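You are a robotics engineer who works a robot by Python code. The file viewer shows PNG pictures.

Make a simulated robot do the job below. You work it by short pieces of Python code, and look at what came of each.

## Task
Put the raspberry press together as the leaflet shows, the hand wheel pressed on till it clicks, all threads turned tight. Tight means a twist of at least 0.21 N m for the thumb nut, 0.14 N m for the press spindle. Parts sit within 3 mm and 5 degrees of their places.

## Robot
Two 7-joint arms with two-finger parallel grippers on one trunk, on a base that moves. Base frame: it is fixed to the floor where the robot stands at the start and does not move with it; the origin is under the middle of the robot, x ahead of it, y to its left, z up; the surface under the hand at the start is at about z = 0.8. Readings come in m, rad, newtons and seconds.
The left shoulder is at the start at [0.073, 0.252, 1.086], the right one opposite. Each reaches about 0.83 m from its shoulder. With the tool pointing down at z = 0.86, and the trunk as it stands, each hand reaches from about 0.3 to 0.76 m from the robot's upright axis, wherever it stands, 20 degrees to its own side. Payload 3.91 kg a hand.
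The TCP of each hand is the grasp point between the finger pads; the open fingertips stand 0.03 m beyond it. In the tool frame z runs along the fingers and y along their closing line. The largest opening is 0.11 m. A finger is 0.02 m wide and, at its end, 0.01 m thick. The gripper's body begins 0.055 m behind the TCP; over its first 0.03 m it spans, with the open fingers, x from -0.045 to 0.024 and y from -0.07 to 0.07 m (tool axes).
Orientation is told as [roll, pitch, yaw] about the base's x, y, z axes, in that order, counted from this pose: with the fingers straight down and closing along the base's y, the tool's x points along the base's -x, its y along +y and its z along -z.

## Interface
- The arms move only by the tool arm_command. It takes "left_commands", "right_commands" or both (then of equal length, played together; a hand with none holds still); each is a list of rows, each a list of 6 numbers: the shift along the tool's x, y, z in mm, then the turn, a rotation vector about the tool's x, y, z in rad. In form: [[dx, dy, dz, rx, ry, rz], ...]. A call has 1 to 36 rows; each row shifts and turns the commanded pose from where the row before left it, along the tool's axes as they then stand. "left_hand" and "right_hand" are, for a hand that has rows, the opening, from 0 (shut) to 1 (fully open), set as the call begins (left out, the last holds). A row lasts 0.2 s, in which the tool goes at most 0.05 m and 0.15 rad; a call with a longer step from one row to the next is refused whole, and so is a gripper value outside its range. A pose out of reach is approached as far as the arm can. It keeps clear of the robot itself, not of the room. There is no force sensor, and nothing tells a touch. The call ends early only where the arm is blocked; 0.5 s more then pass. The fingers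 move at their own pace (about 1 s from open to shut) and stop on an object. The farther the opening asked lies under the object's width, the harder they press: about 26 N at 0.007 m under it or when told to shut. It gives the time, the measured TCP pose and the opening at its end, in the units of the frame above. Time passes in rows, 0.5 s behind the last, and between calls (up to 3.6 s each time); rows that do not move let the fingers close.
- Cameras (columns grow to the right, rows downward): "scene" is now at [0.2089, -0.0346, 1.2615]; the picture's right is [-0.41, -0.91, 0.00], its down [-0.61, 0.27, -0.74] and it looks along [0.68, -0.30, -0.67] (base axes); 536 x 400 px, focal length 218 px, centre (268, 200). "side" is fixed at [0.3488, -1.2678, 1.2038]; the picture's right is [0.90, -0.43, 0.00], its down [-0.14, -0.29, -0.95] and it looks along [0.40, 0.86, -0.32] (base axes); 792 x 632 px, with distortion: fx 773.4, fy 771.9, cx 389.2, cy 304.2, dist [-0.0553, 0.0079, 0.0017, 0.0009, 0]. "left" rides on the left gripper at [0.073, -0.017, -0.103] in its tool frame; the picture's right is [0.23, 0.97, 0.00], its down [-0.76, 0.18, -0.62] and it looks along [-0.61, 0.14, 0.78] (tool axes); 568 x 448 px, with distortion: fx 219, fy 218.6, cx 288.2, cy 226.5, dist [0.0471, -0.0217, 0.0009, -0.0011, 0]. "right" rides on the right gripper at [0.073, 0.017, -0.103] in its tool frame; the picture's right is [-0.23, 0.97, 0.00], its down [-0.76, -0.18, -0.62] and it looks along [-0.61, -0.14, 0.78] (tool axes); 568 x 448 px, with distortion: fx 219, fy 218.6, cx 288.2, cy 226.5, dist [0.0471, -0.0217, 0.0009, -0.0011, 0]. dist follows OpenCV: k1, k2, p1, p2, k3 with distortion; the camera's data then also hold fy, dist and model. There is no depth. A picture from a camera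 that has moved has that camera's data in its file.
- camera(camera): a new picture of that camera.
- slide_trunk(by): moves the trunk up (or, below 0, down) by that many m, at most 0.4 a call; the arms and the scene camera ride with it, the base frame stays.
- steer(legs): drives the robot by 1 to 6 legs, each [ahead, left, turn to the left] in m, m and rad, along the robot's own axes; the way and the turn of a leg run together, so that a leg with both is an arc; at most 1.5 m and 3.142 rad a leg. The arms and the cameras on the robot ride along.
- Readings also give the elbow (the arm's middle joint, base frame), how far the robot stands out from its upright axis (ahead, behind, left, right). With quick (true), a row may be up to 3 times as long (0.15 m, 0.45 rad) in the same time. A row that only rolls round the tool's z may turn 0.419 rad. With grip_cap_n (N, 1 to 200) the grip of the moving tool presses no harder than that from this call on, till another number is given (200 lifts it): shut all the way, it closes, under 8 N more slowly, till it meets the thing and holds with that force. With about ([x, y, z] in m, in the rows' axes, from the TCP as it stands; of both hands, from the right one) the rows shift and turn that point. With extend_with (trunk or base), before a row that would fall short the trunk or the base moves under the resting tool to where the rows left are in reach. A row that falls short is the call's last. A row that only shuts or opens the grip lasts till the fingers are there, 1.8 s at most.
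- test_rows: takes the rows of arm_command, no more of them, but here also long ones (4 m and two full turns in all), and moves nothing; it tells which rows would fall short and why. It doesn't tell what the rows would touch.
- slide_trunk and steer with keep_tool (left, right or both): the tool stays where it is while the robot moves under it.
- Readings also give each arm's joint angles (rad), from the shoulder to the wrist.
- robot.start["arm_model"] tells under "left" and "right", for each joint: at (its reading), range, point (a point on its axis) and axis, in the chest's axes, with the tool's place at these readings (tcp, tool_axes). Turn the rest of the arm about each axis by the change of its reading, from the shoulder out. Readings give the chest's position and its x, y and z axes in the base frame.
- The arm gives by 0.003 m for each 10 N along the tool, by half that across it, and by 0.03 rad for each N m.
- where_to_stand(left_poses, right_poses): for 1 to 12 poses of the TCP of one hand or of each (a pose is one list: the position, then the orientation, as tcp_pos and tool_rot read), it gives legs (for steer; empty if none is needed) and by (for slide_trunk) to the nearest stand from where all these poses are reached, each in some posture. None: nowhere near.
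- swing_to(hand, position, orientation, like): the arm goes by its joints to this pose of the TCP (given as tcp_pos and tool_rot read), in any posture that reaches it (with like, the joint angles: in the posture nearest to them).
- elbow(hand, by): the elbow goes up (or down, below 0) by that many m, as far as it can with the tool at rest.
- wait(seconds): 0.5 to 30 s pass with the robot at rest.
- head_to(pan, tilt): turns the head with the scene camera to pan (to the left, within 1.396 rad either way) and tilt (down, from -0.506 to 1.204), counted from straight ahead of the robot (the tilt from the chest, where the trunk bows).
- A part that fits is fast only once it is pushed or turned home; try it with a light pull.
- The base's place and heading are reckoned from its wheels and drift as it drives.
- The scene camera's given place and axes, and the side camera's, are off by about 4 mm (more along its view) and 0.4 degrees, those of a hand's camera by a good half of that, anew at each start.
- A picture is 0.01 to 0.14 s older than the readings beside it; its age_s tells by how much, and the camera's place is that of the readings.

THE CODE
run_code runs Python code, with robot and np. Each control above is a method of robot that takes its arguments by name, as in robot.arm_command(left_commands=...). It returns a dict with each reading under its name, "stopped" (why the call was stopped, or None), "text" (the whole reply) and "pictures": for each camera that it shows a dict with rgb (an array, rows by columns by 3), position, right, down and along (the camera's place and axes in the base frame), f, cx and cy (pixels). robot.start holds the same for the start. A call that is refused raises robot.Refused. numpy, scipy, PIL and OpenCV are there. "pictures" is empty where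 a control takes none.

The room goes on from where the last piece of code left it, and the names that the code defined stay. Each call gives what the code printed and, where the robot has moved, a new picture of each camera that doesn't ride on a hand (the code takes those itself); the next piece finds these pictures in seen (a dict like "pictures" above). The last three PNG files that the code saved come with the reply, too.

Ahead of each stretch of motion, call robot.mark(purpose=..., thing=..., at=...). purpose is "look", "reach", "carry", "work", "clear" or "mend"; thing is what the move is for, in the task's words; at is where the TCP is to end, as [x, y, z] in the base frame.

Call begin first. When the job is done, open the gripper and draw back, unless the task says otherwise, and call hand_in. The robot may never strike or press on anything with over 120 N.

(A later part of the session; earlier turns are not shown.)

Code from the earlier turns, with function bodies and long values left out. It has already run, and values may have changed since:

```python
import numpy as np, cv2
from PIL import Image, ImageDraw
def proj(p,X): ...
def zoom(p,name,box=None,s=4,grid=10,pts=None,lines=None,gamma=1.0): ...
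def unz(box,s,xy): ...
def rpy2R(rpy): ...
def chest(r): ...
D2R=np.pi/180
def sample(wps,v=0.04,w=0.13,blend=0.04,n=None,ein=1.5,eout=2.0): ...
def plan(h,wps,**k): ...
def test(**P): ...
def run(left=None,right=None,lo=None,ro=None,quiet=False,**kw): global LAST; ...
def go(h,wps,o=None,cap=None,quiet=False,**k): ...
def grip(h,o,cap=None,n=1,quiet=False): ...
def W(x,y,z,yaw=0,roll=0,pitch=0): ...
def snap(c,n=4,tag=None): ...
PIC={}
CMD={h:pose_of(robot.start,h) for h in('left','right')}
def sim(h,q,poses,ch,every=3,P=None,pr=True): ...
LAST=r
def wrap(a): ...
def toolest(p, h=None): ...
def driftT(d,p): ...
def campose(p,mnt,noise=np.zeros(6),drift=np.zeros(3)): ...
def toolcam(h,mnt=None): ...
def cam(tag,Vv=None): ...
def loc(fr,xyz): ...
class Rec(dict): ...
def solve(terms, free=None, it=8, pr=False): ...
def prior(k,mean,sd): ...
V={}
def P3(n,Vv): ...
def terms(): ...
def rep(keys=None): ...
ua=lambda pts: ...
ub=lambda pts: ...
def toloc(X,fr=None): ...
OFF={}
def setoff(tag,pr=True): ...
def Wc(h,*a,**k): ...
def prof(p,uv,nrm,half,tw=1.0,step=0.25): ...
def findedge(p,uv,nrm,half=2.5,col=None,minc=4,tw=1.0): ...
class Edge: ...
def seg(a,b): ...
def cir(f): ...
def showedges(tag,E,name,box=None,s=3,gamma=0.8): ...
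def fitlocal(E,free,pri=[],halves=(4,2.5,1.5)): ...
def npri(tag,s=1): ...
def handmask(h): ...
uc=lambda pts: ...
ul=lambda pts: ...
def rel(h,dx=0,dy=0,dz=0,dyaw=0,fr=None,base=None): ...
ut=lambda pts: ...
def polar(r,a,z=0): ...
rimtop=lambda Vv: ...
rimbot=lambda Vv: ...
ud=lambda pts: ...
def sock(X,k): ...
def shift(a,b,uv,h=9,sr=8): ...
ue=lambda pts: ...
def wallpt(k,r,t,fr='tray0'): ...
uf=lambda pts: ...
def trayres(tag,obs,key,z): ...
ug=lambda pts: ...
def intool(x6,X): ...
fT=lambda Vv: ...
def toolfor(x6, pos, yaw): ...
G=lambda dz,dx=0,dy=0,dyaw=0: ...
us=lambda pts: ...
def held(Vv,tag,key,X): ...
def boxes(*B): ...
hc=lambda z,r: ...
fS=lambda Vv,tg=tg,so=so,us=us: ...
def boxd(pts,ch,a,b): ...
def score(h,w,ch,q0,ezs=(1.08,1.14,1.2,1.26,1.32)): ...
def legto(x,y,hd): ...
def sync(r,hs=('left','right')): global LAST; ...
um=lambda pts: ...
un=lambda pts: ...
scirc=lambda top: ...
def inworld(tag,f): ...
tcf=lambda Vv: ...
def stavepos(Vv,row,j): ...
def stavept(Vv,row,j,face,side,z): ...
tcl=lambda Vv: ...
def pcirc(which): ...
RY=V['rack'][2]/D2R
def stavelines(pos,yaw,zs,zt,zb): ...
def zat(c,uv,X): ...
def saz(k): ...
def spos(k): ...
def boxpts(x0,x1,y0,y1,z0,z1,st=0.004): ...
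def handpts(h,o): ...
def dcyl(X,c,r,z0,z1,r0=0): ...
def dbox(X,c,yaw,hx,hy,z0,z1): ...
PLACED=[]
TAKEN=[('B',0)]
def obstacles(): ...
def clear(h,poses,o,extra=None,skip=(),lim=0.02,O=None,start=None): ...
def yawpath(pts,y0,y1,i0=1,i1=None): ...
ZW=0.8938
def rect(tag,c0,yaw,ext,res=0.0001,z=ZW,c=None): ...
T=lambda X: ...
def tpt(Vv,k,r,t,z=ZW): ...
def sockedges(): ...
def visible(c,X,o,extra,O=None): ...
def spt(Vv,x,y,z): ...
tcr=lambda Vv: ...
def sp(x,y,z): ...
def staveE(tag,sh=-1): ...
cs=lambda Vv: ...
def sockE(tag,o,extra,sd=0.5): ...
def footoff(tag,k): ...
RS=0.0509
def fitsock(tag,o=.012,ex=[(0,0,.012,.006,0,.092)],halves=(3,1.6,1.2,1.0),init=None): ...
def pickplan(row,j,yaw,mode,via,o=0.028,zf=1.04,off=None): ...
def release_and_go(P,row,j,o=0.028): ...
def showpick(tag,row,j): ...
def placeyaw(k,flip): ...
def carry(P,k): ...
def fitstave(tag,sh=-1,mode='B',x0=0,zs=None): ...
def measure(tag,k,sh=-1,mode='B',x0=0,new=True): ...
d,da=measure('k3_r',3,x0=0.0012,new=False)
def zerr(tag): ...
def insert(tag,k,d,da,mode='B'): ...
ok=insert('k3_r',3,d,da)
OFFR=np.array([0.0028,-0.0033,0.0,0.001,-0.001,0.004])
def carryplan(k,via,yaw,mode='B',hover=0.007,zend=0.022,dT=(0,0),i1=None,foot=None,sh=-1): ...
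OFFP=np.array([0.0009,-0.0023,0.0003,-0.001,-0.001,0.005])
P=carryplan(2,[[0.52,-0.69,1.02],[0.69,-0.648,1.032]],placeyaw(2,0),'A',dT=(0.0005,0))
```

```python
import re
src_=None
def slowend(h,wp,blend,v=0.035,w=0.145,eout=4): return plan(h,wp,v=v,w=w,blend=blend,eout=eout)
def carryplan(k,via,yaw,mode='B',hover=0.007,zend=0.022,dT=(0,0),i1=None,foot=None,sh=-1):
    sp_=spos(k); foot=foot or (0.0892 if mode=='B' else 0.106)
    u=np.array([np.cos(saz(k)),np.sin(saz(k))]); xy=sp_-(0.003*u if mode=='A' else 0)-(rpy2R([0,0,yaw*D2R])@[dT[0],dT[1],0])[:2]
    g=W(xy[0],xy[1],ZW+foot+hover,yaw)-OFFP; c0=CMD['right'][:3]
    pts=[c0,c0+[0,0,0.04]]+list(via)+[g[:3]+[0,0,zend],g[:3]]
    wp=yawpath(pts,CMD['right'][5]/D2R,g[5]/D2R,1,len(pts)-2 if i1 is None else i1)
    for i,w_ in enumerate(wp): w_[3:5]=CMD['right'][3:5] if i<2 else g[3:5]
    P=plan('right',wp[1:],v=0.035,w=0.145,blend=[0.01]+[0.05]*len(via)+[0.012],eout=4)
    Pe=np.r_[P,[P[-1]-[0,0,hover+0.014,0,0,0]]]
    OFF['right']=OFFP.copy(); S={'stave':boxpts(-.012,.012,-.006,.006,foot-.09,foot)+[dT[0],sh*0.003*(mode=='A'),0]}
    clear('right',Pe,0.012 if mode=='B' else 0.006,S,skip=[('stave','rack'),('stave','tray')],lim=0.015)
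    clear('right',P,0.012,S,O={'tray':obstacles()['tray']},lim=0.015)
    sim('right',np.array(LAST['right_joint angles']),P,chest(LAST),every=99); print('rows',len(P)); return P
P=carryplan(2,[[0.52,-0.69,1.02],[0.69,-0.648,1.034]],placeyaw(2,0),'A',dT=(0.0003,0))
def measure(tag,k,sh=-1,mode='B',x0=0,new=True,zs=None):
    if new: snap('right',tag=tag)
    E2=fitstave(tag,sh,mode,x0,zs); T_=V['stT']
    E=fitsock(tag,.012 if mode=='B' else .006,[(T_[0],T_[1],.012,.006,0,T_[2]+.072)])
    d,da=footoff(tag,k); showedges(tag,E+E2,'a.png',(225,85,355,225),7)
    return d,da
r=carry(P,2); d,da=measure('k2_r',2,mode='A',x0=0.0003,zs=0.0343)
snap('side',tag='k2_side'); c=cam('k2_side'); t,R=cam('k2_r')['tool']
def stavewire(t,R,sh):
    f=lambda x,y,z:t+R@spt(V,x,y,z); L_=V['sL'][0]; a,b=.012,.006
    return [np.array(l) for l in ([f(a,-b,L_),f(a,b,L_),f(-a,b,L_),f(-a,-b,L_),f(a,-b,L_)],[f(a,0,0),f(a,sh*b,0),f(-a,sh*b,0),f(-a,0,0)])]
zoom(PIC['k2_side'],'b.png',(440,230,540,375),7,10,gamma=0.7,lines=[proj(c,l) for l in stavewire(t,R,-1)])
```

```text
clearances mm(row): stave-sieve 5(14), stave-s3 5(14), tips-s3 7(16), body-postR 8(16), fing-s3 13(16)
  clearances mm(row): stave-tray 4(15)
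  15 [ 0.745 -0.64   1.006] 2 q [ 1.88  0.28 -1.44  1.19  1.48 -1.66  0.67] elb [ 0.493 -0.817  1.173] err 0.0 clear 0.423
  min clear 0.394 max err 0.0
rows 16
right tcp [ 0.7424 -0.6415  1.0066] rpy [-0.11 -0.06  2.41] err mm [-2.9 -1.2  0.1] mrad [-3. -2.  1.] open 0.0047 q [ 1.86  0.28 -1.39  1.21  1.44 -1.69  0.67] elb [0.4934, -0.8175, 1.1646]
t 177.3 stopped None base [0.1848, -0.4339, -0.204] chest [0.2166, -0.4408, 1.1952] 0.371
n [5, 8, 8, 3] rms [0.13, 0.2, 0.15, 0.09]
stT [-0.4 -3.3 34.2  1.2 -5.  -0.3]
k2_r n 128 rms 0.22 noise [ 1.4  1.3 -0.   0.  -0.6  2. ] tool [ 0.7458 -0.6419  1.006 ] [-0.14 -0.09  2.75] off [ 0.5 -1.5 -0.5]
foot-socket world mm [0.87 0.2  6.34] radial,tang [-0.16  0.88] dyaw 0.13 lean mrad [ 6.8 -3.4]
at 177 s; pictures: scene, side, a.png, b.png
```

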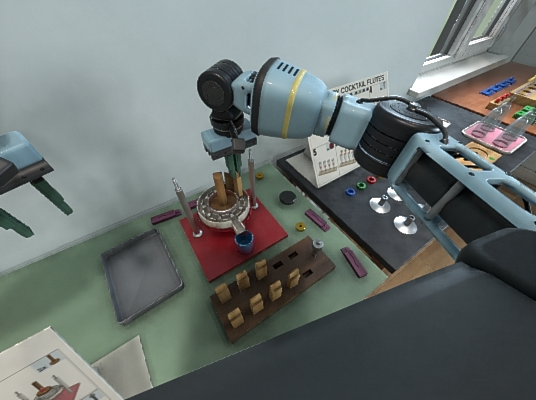

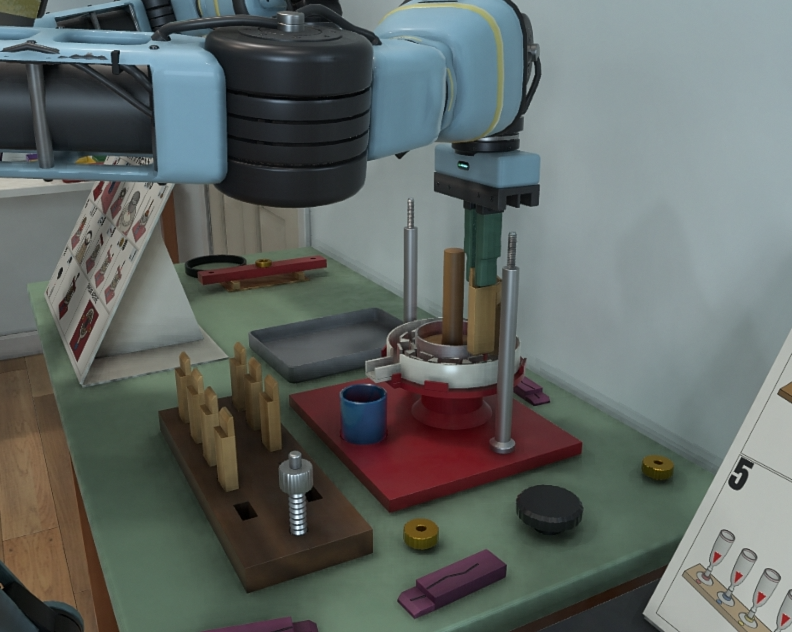

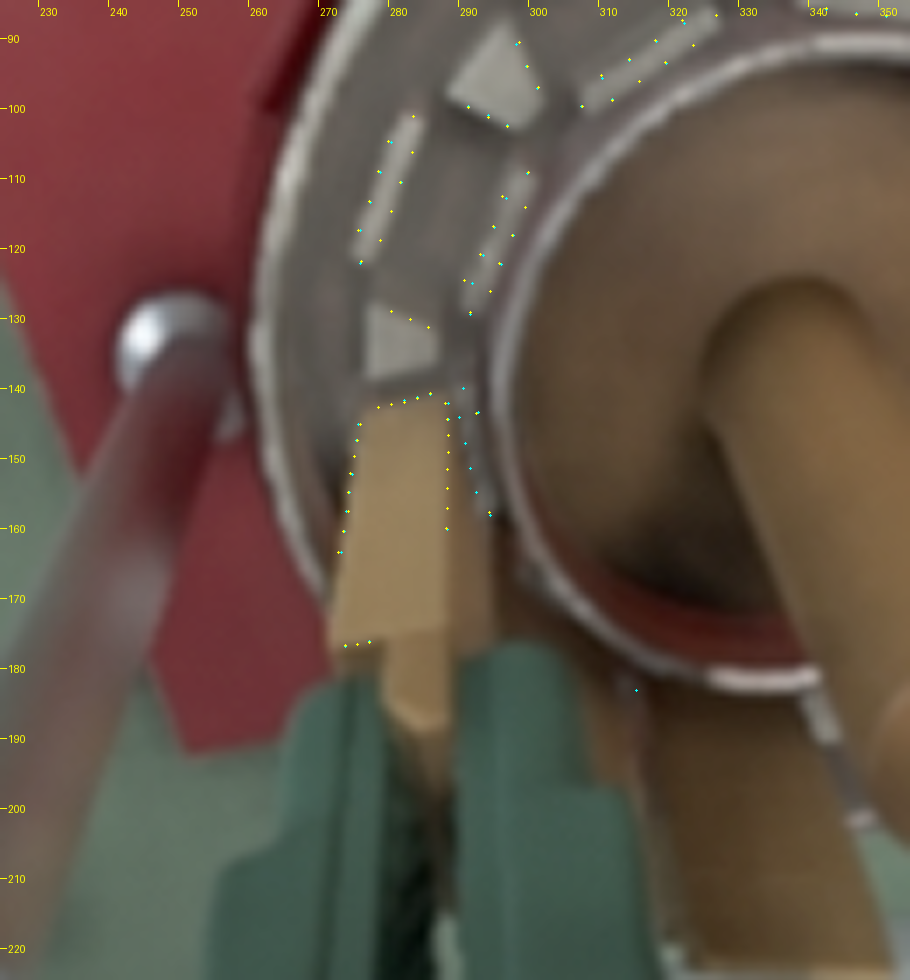

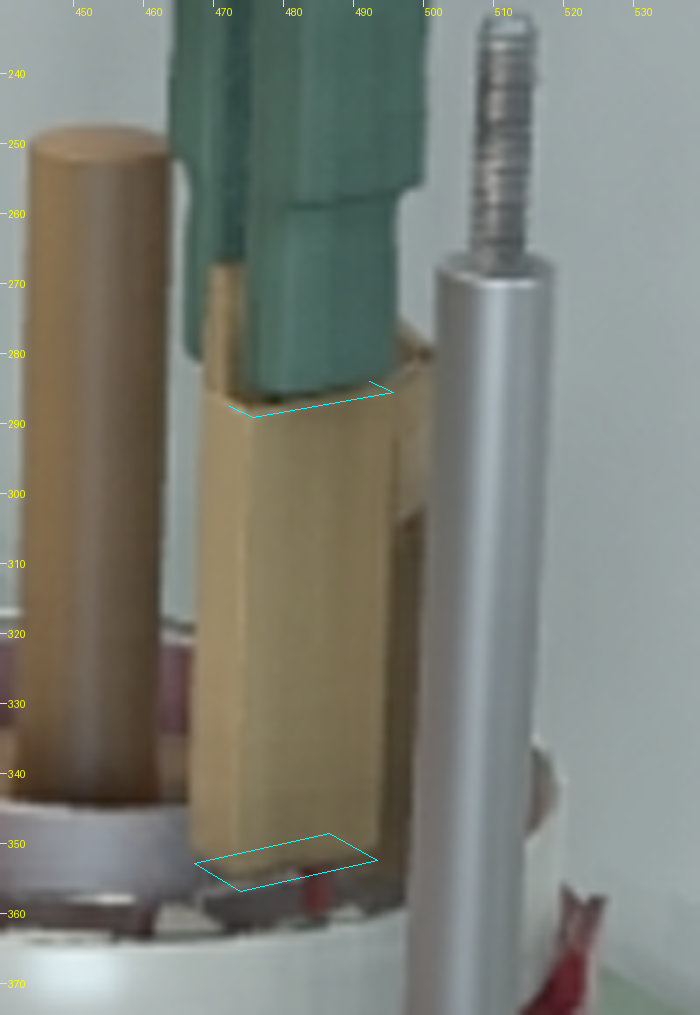

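```python
V['stT'][2]-=0.001; V['stT'][0]+=0.0004; d,da=footoff('k2_r',2)
ok=insert('k2_r',2,d,da,'A')
snap('side',tag='k2_side3'); zoom(PIC['k2_side3'],'b.png',(420,190,560,375),5,10,gamma=0.7)
if ok:
    P=pickplan('B',2,RY+90,'B',[[0.70,-0.635,1.035],[0.565,-0.603,1.0]],o=0.026,zf=1.03); test(right=P); print(np.c_[P[:,:3],P[:,5]/D2R].round(3))
```

```text
foot-socket world mm [0.47 0.18 7.34] radial,tang [-0.16  0.48] dyaw 0.13 lean mrad [ 6.8 -3.4]
err before [-2.9 -1.  -0.5 -3.5 -2.   0.4] after [-1.9 -0.4 -0.3 -3.1 -1.5  1.6]
k2_r2 n 126 rms 0.22 noise [ 0.4  0.6 -0.1 -0.3 -0.3  1.5] tool [ 0.7453 -0.6422  0.9943] [-0.14 -0.05  2.79] off [ 0.4 -1.7 -0.4]
foot-socket world mm [-0.12 -0.15 -4.36] radial,tang [ 0.14 -0.13] dyaw 0.17 lean mrad [ 6.1 -3.3]
end err [-1.6 -0.9 -0.7 -2.5 -1.5  0.3]
k2_r3 n 125 rms 0.22 noise [ 0.3  0.5  0.2 -0.1 -0.5  0.8] tool [ 0.7455 -0.6429  0.9839] [-0.09 -0.05  2.68] off [ 0.6 -2.3 -0.5]
foot-socket world mm [  0.1   -0.7  -14.72] radial,tang [0.7  0.07] dyaw 0.06 lean mrad [ 6.1 -2.5]
OK
  clearances mm(row): tips-s2 3(0), tips-B2 5(15), fing-B2 5(15), fing-stem 7(1), body-postR 10(0), fing-postR 10(0), tips-stem 11(2), tips-s3 12(0), fing-s2 14(0)
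  15 [ 0.533 -0.595  0.892] 93 q [ 1.65  0.53 -1.6   2.08  1.26 -1.54 -0.26] elb [ 0.44  -0.888  1.1  ] err 0.0 clear 0.288
  min clear 0.288 max err 0.0
rows 16
right 16 every row is in reach
[[ 0.745 -0.641  0.995  2.352]
 [ 0.74  -0.64   1.025  4.148]
 [ 0.718 -0.637  1.033 11.96 ]
 [ 0.697 -0.634  1.032 19.774]
 [ 0.676 -0.629  1.028 27.589]
 [ 0.656 -0.624  1.023 35.404]
 [ 0.635 -0.62   1.018 43.219]
 [ 0.614 -0.615  1.013 51.033]
 [ 0.594 -0.61   1.007 58.848]
 [ 0.576 -0.605  0.998 66.663]
 [ 0.56  -0.602  0.986 74.478]
 [ 0.547 -0.598  0.97  82.293]
 [ 0.537 -0.595  0.949 90.107]
 [ 0.533 -0.595  0.918 92.527]
 [ 0.533 -0.595  0.899 92.527]
 [ 0.533 -0.595  0.892 92.527]]
at 179 s; pictures: scene, side, a.png, b.png
```

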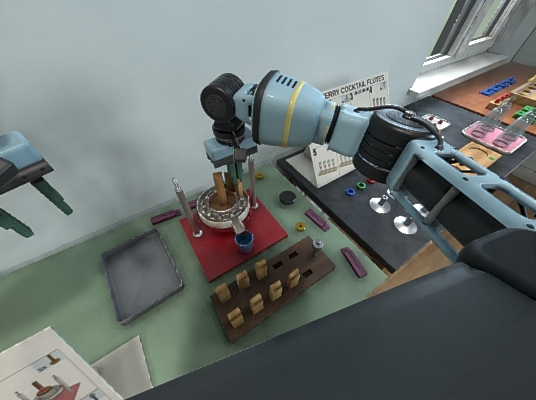

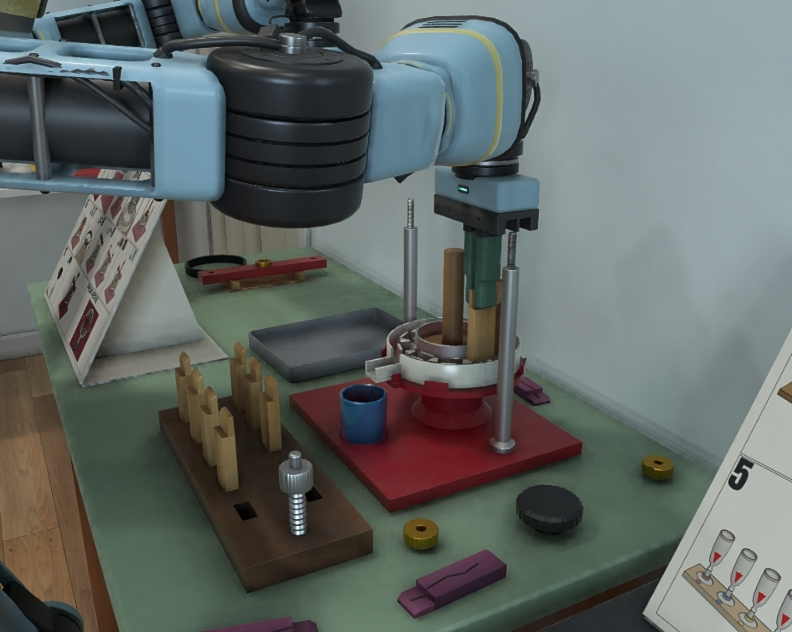

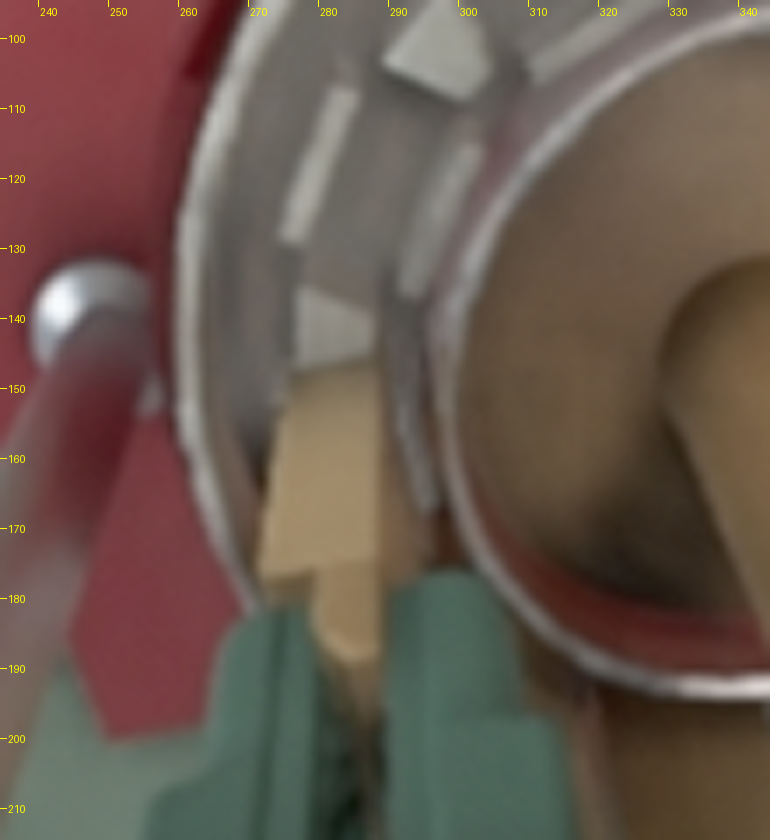

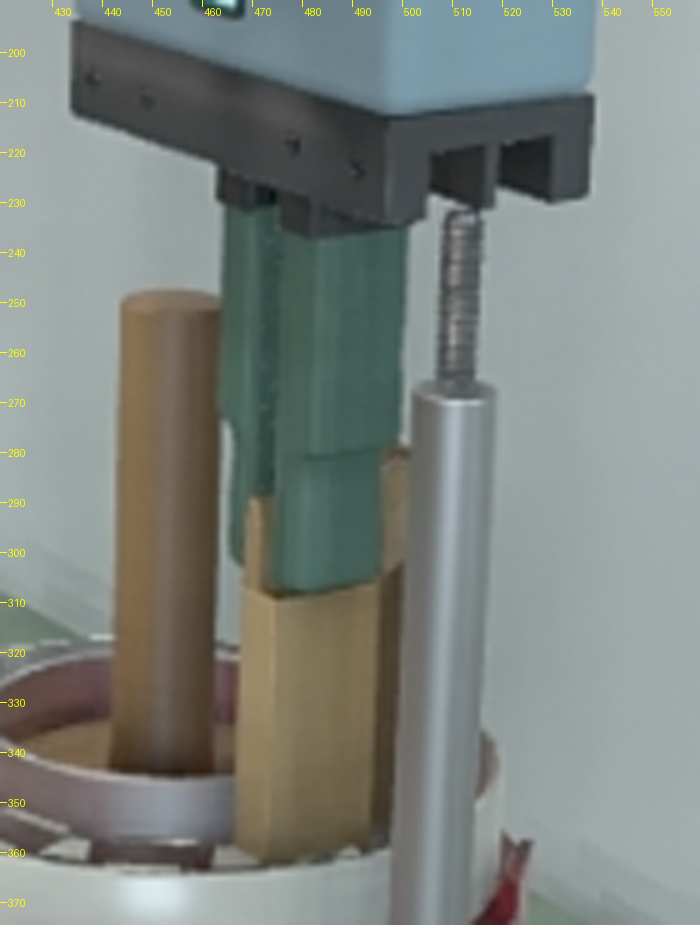

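```python
def handpts(h,o):
    s=1 if h=='right' else -1; a=o/2
    return dict(tips=np.r_[boxpts(-.01,.01,a,a+.01,0,.03),boxpts(-.01,.01,-a-.01,-a,0,.03)],
      fing=np.r_[boxpts(-.012,.012,a,a+.016,-.06,0.004),boxpts(-.012,.012,-a-.016,-a,-.06,0.004)],
      body=np.r_[boxpts(-.024,.024,-.066,.066,-.13,-.055,.006),boxpts(-.045,.024,-.04,.04,-.13,-.055,.006)], cam=boxpts(.05,.096,s*.017-.022,s*.017+.022,-.13,-.08,.006))
OFFR=np.array([0.0015,-0.0035,0.0,0.0,-0.001,0.004])
P=pickplan('B',2,RY+90,'B',[[0.70,-0.637,1.038],[0.565,-0.603,1.0]],o=0.024,zf=1.036)
r=release_and_go(P,'B',2,o=0.024); showpick('b2_r0','B',2)
snap('side',tag='b2_side'); zoom(PIC['b2_side'],'b.png',(400,220,540,380),6,10,gamma=0.7)
```

```text
clearances mm(row): tips-s2 2(0), tips-B2 5(15), fing-B2 5(15), body-postR 7(0), fing-stem 9(0), tips-s3 11(0), fing-postR 12(0), tips-stem 13(2), fing-s2 14(0)
  15 [ 0.535 -0.594  0.892] 93 q [ 1.65  0.53 -1.6   2.07  1.27 -1.54 -0.26] elb [ 0.44  -0.888  1.101] err 0.0 clear 0.288
  min clear 0.288 max err 0.0
rows 16
right tcp [ 0.5347 -0.5952  0.8911] rpy [ 0.17  0.17 92.7 ] err mm [ 0.1 -0.9 -0.9] mrad [3. 2. 3.] open 0.0237 q [ 1.64  0.53 -1.59  2.07  1.26 -1.55 -0.27] elb [0.4349, -0.8887, 1.0964]
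t 183.6 stopped None base [0.1848, -0.4339, -0.204] chest [0.2167, -0.4403, 1.1951] 0.369
tool-stave mm [-0.  -0.1] z 0.8904
at 184 s; pictures: scene, side, a.png, b.png
```

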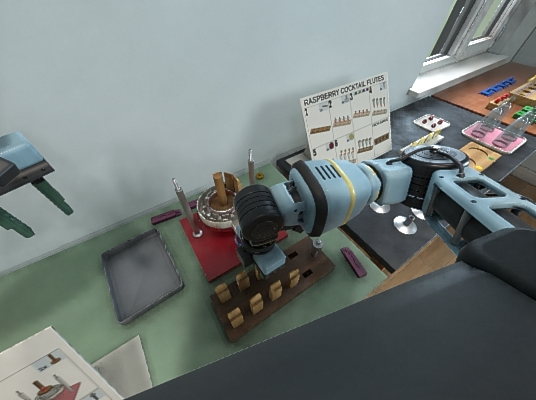

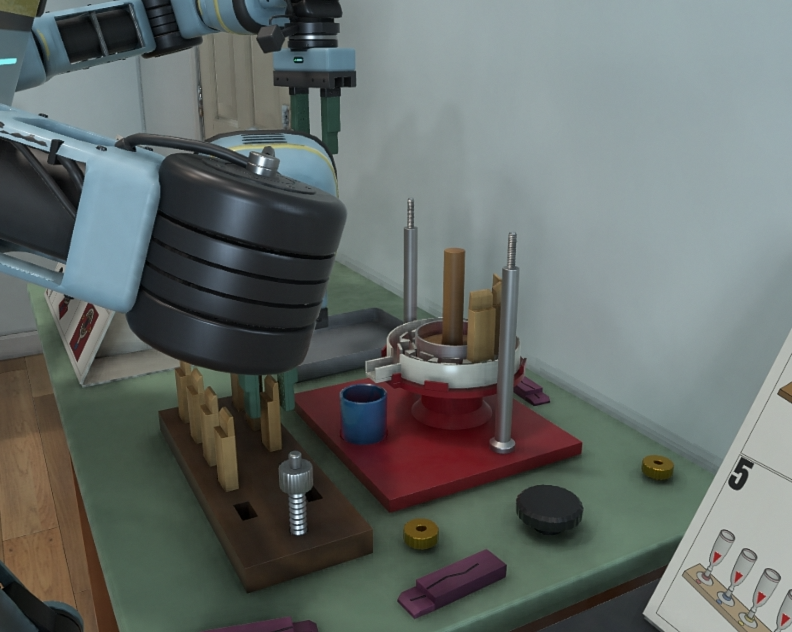

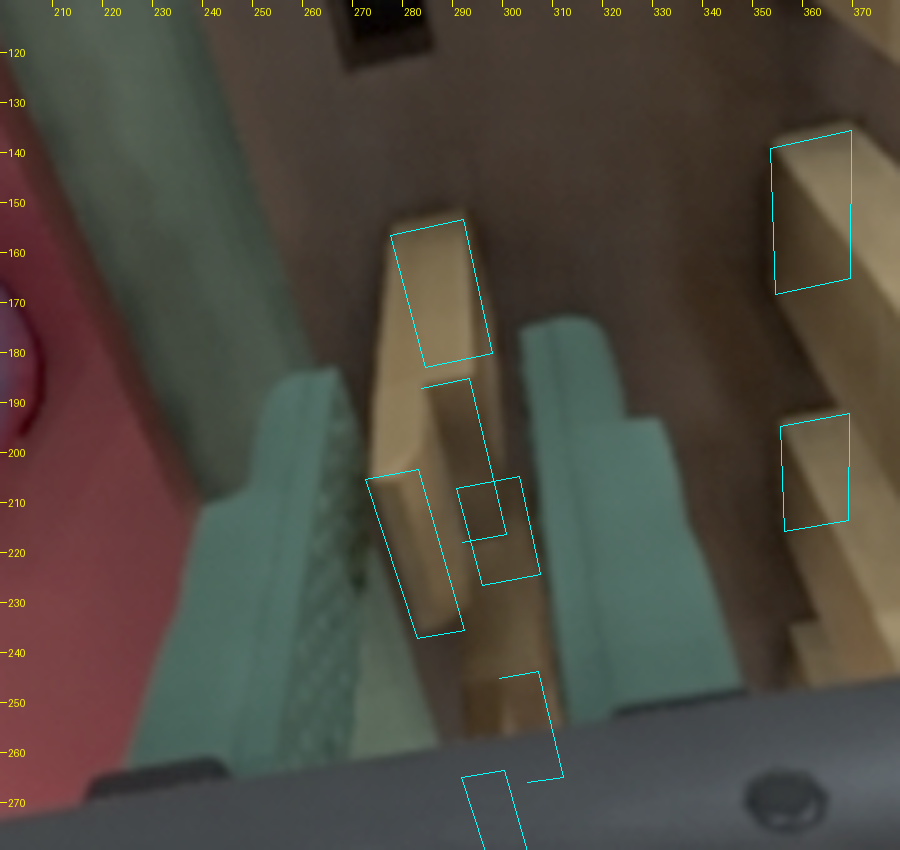

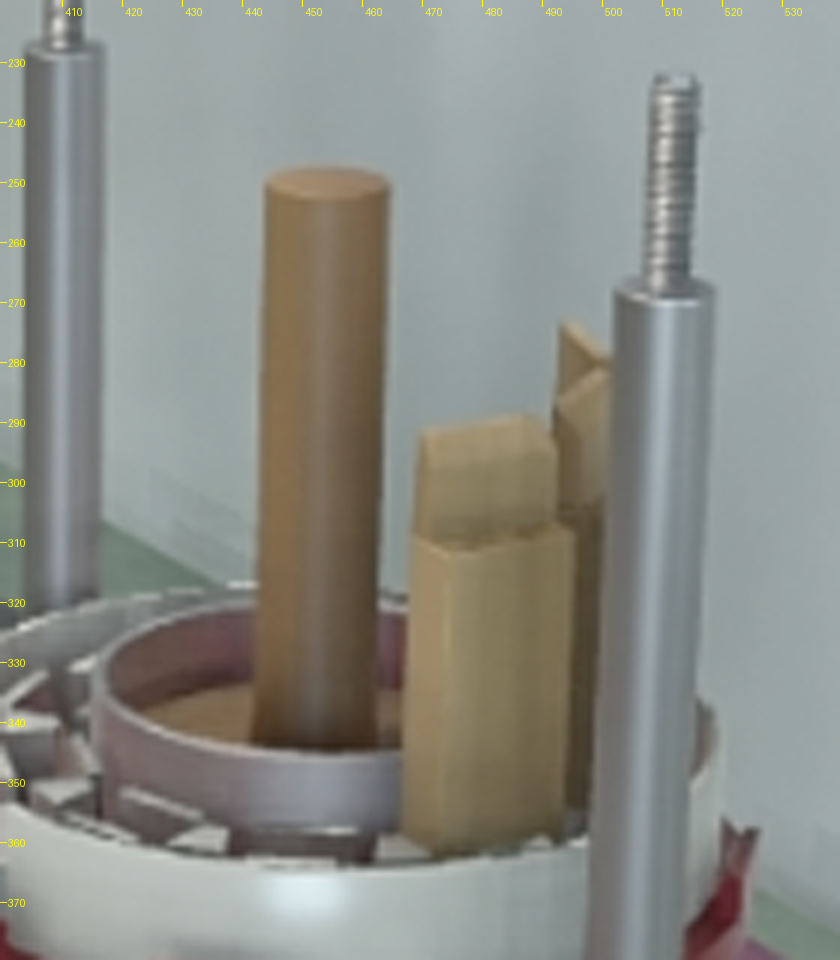

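```python
c=cam('b2_side'); print('shoulder z',zat(c,unz((400,220),6,(448,551)),tpt(V,2,RS+.006,-.012)),'top',zat(c,unz((400,220),6,(424,431)),tpt(V,2,RS-.0045,-.012)))
r=grip('right',0.0); TAKEN.append(('B',2))
P=carryplan(5,[[0.565,-0.59,1.008],[0.70,-0.553,1.018],[0.765,-0.548,1.018]],placeyaw(5,1),dT=(0.0008,0),foot=0.0882,sh=1); test(right=P); print(np.c_[P[:,:3],P[:,5]/D2R].round(3))
```

```text
shoulder z (0.9489, 0.6) top (0.9667, 0.75)
right tcp [ 0.5346 -0.5951  0.8911] rpy [ 0.29  0.17 92.7 ] err mm [ 0.  -0.8 -0.9] mrad [5. 2. 3.] open 0.011 q [ 1.64  0.53 -1.59  2.07  1.26 -1.55 -0.27] elb [0.4349, -0.8887, 1.0964]
t 184.2 stopped None base [0.1848, -0.4339, -0.204] chest [0.2167, -0.4403, 1.1951] 0.369
  clearances mm(row): fing-s4 4(24), stave-sieve 5(22), stave-s4 5(22), tips-s4 6(22), tips-stem 13(18)
  clearances mm(row): stave-tray 4(23)
  23 [ 0.791 -0.575  0.989] -70 q [ 1.86 -0.03 -1.41  0.76  1.4  -1.63  1.79] elb [ 0.517 -0.718  1.167] err 0.0 clear 0.379
  min clear 0.289 max err 0.0
rows 24
right 24 every row is in reach
[[  0.535  -0.594   0.904  92.527]
 [  0.536  -0.594   0.934  90.521]
 [  0.542  -0.593   0.951  82.343]
 [  0.548  -0.592   0.966  74.165]
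 [  0.555  -0.591   0.98   65.986]
 [  0.564  -0.589   0.992  57.808]
 [  0.575  -0.587   1.     49.63 ]
 [  0.587  -0.584   1.006  41.451]
 [  0.601  -0.58    1.01   33.273]
 [  0.616  -0.576   1.012  25.095]
 [  0.632  -0.572   1.013  16.916]
 [  0.648  -0.567   1.014   8.738]
 [  0.664  -0.563   1.015   0.56 ]
 [  0.68   -0.559   1.016  -7.619]
 [  0.696  -0.556   1.017 -15.797]
 [  0.712  -0.553   1.018 -23.975]
 [  0.728  -0.551   1.018 -32.154]
 [  0.744  -0.55    1.018 -40.332]
 [  0.759  -0.552   1.017 -48.51 ]
 [  0.773  -0.557   1.015 -56.689]
 [  0.783  -0.567   1.013 -63.847]
 [  0.79   -0.574   1.006 -68.952]
 [  0.791  -0.575   0.993 -69.648]
 [  0.791  -0.575   0.989 -69.648]]
at 184 s; pictures: scene, side
```

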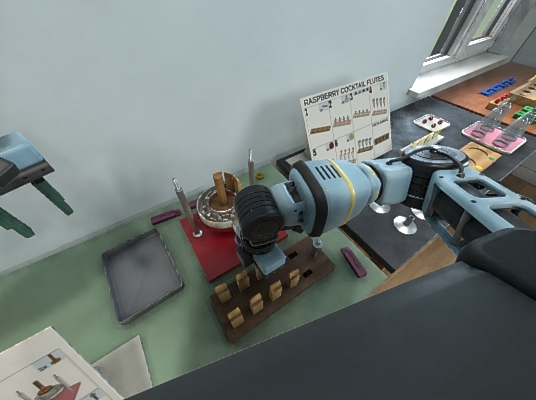

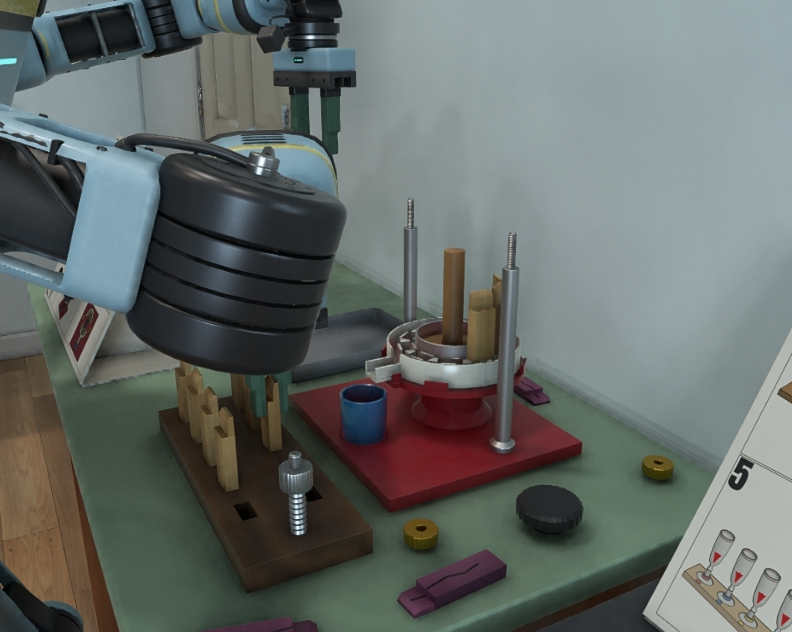

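```python
def insert(tag,k,d,da,mode='B',depth=0.0168):
    setoff(tag,pr=False); base=rel('right',-d[0],-d[1],0,-da/D2R if abs(da)>0.004 else 0)
    p1=rel('right',dz=min(0,-d[2]+0.004),base=base); p2=rel('right',dz=-d[2]-0.0045,base=base); p3=rel('right',dz=-d[2]-depth,base=base)
    globals().update(p2=p2,p3=p3)
    P=plan('right',[p1,p2],v=0.005,blend=0.001,ein=1,eout=1)
    if np.hypot(*d[:2])>0.0007: P=np.r_[[p1],sample([p1,p2],v=0.004,ein=1,eout=1)]
    r=run(right=P,quiet=True); t2=tag+'2'; snap('right',tag=t2); e0=zerr(tag); e1=zerr(t2)
    print('err before',(e0*1000).round(1),'after',(e1*1000).round(1))
    T_=V['stT']; E=fitsock(t2,.012 if mode=='B' else .006,[(T_[0],T_[1],.012,.006,0,T_[2]+.072)]); d2,_=footoff(t2,k)
    if d2[2]<-0.0025 and e1[2]-e0[2]<0.0028 and not r['stopped']:
        r=go('right',[p3],v=0.008,ein=1,eout=1,quiet=True); t3=tag+'3'; snap('right',tag=t3); print('end err',(zerr(t3)*1000).round(1))
        E=fitsock(t3,.012 if mode=='B' else .006,[(T_[0],T_[1],.012,.006,0,T_[2]+.072)]); d3,_=footoff(t3,k); t2=t3; ok=d3[2]<-0.012
    else: ok=False
    zoom(PIC[t2],'a.png',(235,95,345,215),7,10,gamma=0.7); print('OK' if ok else 'NOT IN')
    if ok: PLACED.append(k)
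    return ok
r=carry(P,5); d,da=measure('k5_r',5,sh=1,x0=0.0008,zs=0.0167)
```

```text
right tcp [ 0.79   -0.5756  0.9897] rpy [  0.11   0.   -69.61] err mm [-0.8 -0.3  1. ] mrad [ 1. -1.  1.] open 0.011 q [ 1.84 -0.03 -1.35  0.77  1.34 -1.65  1.79] elb [0.516, -0.721, 1.1619]
t 189.3 stopped None base [0.1848, -0.4339, -0.204] chest [0.2168, -0.4403, 1.195] 0.369
n [5, 4, 6, 3] rms [0.16, 0.73, 0.61, 0.05]
stT [ 0.2 -0.2 16.6  0.4 -7.3 -0. ]
k5_r n 114 rms 0.23 noise [0.1 0.8 0.1 0.  0.1 0.8] tool [ 0.7919 -0.5771  0.9886] [  0.12   0.01 -69.34] off [ 1.2 -1.8 -0.1]
foot-socket world mm [ 0.64 -0.53  6.58] radial,tang [ 0.42 -0.72] dyaw 0.02 lean mrad [ 4.2 -6.1]
at 189 s; pictures: scene, side, a.png
```

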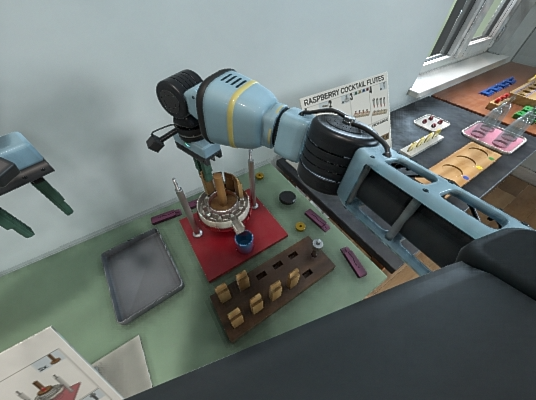

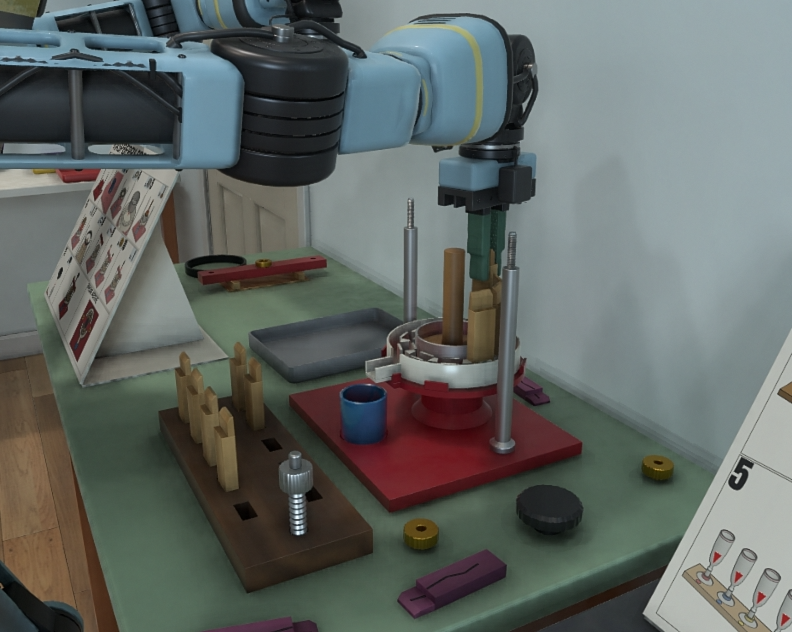

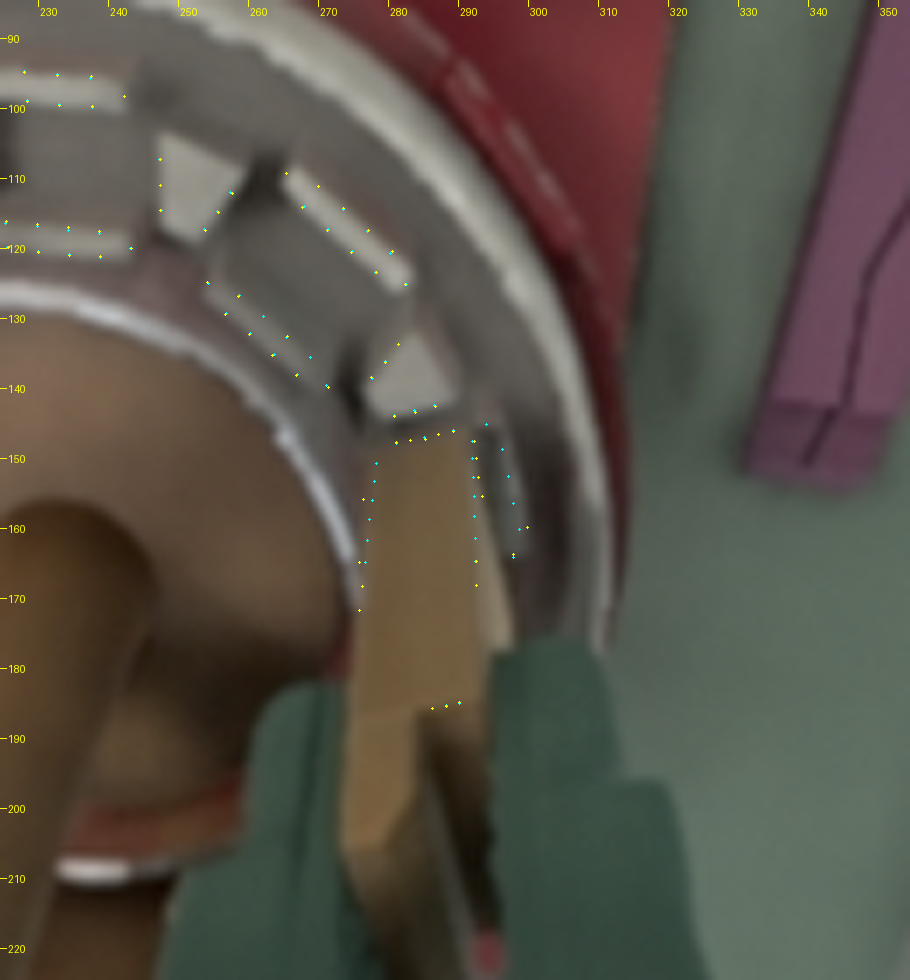

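```python
V['stT'][4]+=0.003; d,da=footoff('k5_r',5)
ok=insert('k5_r',5,d,da)
if ok:
    Image.open('a.png').save('c.png')
    P=pickplan('B',3,RY+90,'B',[[0.745,-0.556,1.043],[0.565,-0.546,1.0]],o=0.024,zf=1.038); print(np.c_[P[:,:3],P[:,5]/D2R].round(3)[:8])
```

```text
foot-socket world mm [ 0.57 -0.33  6.57] radial,tang [ 0.42 -0.51] dyaw 0.02 lean mrad [ 3.2 -3.3]
err before [-0.6 -0.9 -0.1  1.3 -0.9 -0. ] after [-1.3 -0.9  1.   4.1 -3.8  1.8]
k5_r2 n 115 rms 0.28 noise [ 0.8  1.1 -0.3  0.1 -0.1  0.4] tool [ 0.7913 -0.5765  0.9783] [  0.3   -0.16 -69.26] off [ 1.1 -1.5  0.7]
foot-socket world mm [ 0.3   0.18 -3.72] radial,tang [0.34 0.06] dyaw 0.11 lean mrad [ 7.1 -4.9]
end err [-0.8 -0.3  0.5  5.9 -5.9  0.2]
k5_r3 n 111 rms 0.27 noise [0.  0.6 0.4 0.  0.3 0.4] tool [ 0.7911 -0.5764  0.9663] [  0.38  -0.27 -69.35] off [ 0.9 -1.4  0.9]
foot-socket world mm [  0.25   0.11 -15.8 ] radial,tang [0.27 0.02] dyaw 0.02 lean mrad [ 9.1 -6.3]
OK
  clearances mm(row): tips-B3 6(22), fing-B3 6(24), tips-s5 6(0), fing-s5 6(0), fing-s4 7(0), tips-s4 8(0), tips-stem 11(5), fing-stem 12(0)
  24 [ 0.532 -0.544  0.892] 93 q [ 1.67  0.38 -1.63  2.02  1.28 -1.54 -0.16] elb [ 0.468 -0.846  1.101] err 0.0 clear 0.238
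  min clear 0.238 max err 0.0
rows 25
[[  0.79   -0.575   0.977 -69.648]
 [  0.79   -0.575   1.008 -69.648]
 [  0.783  -0.572   1.036 -65.145]
 [  0.769  -0.566   1.04  -57.041]
 [  0.755  -0.561   1.041 -48.936]
 [  0.741  -0.558   1.04  -40.831]
 [  0.727  -0.556   1.038 -32.727]
 [  0.712  -0.554   1.035 -24.622]]
at 191 s; pictures: scene, side, a.png, c.png
```

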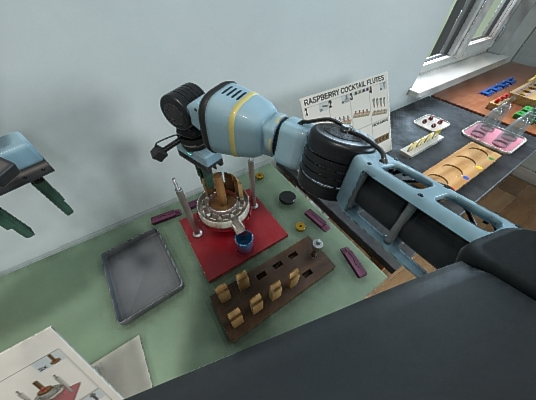

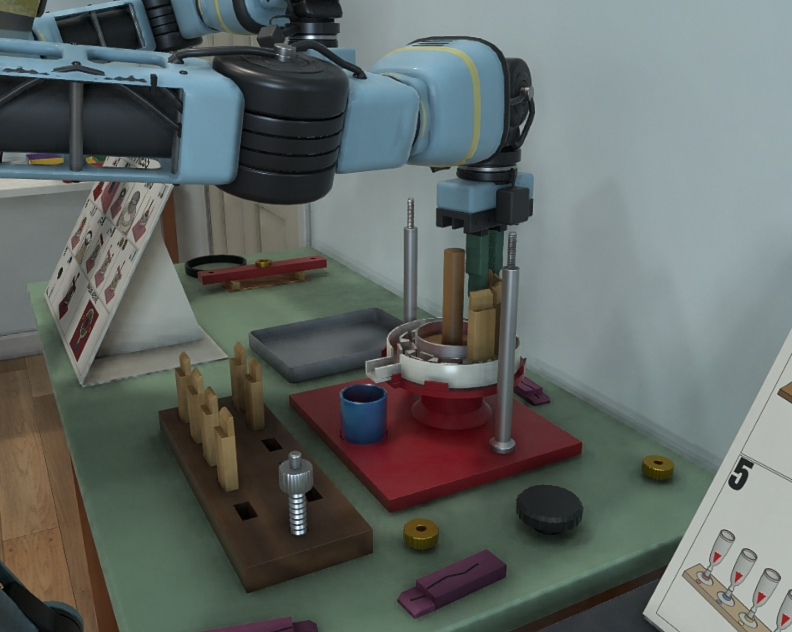

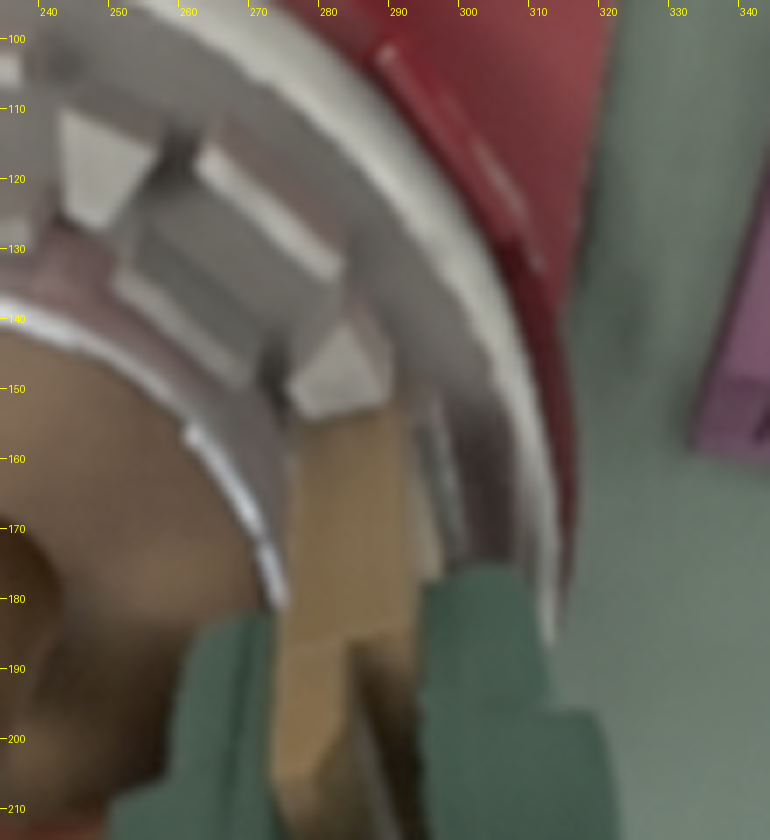

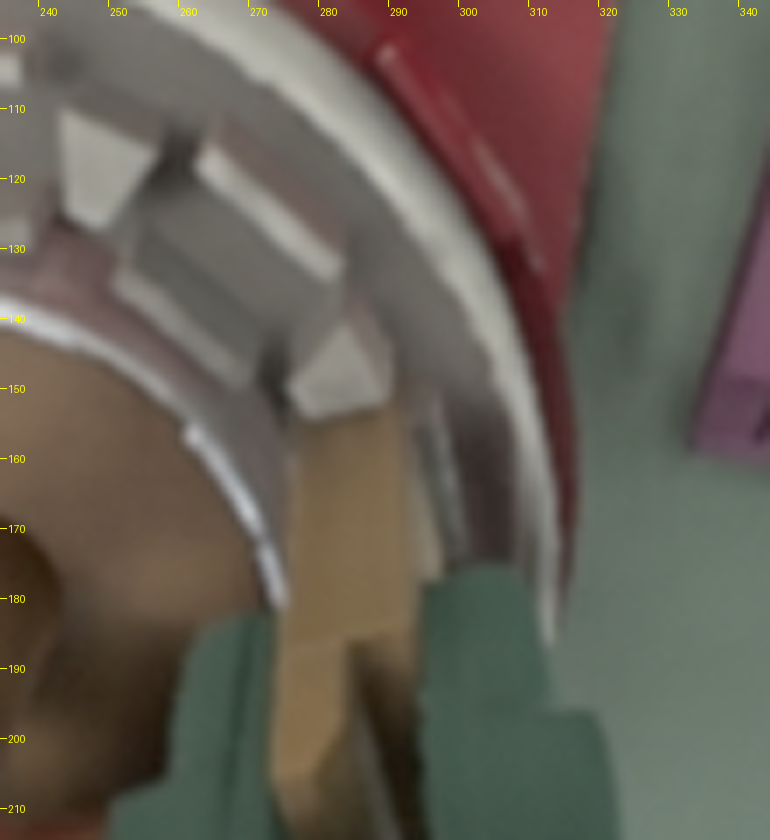

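```python
RS=0.0513
r=release_and_go(P,'B',3,o=0.024); showpick('b3_r0','B',3)
snap('side',tag='b3_side'); zoom(PIC['b3_side'],'b.png',(400,220,540,380),6,10,gamma=0.7)
```

```text
right tcp [ 0.53   -0.5456  0.8913] rpy [-0.17  0.   92.36] err mm [-2.2 -1.1 -0.7] mrad [-3. -1. -3.] open 0.0241 q [ 1.63  0.38 -1.6   2.03  1.25 -1.57 -0.17] elb [0.4646, -0.8471, 1.091]
t 197.3 stopped None base [0.1848, -0.4339, -0.204] chest [0.2165, -0.4403, 1.1955] 0.368
tool-stave mm [-2.3 -0.3] z 0.8902
at 197 s; pictures: scene, side, a.png, b.png
```

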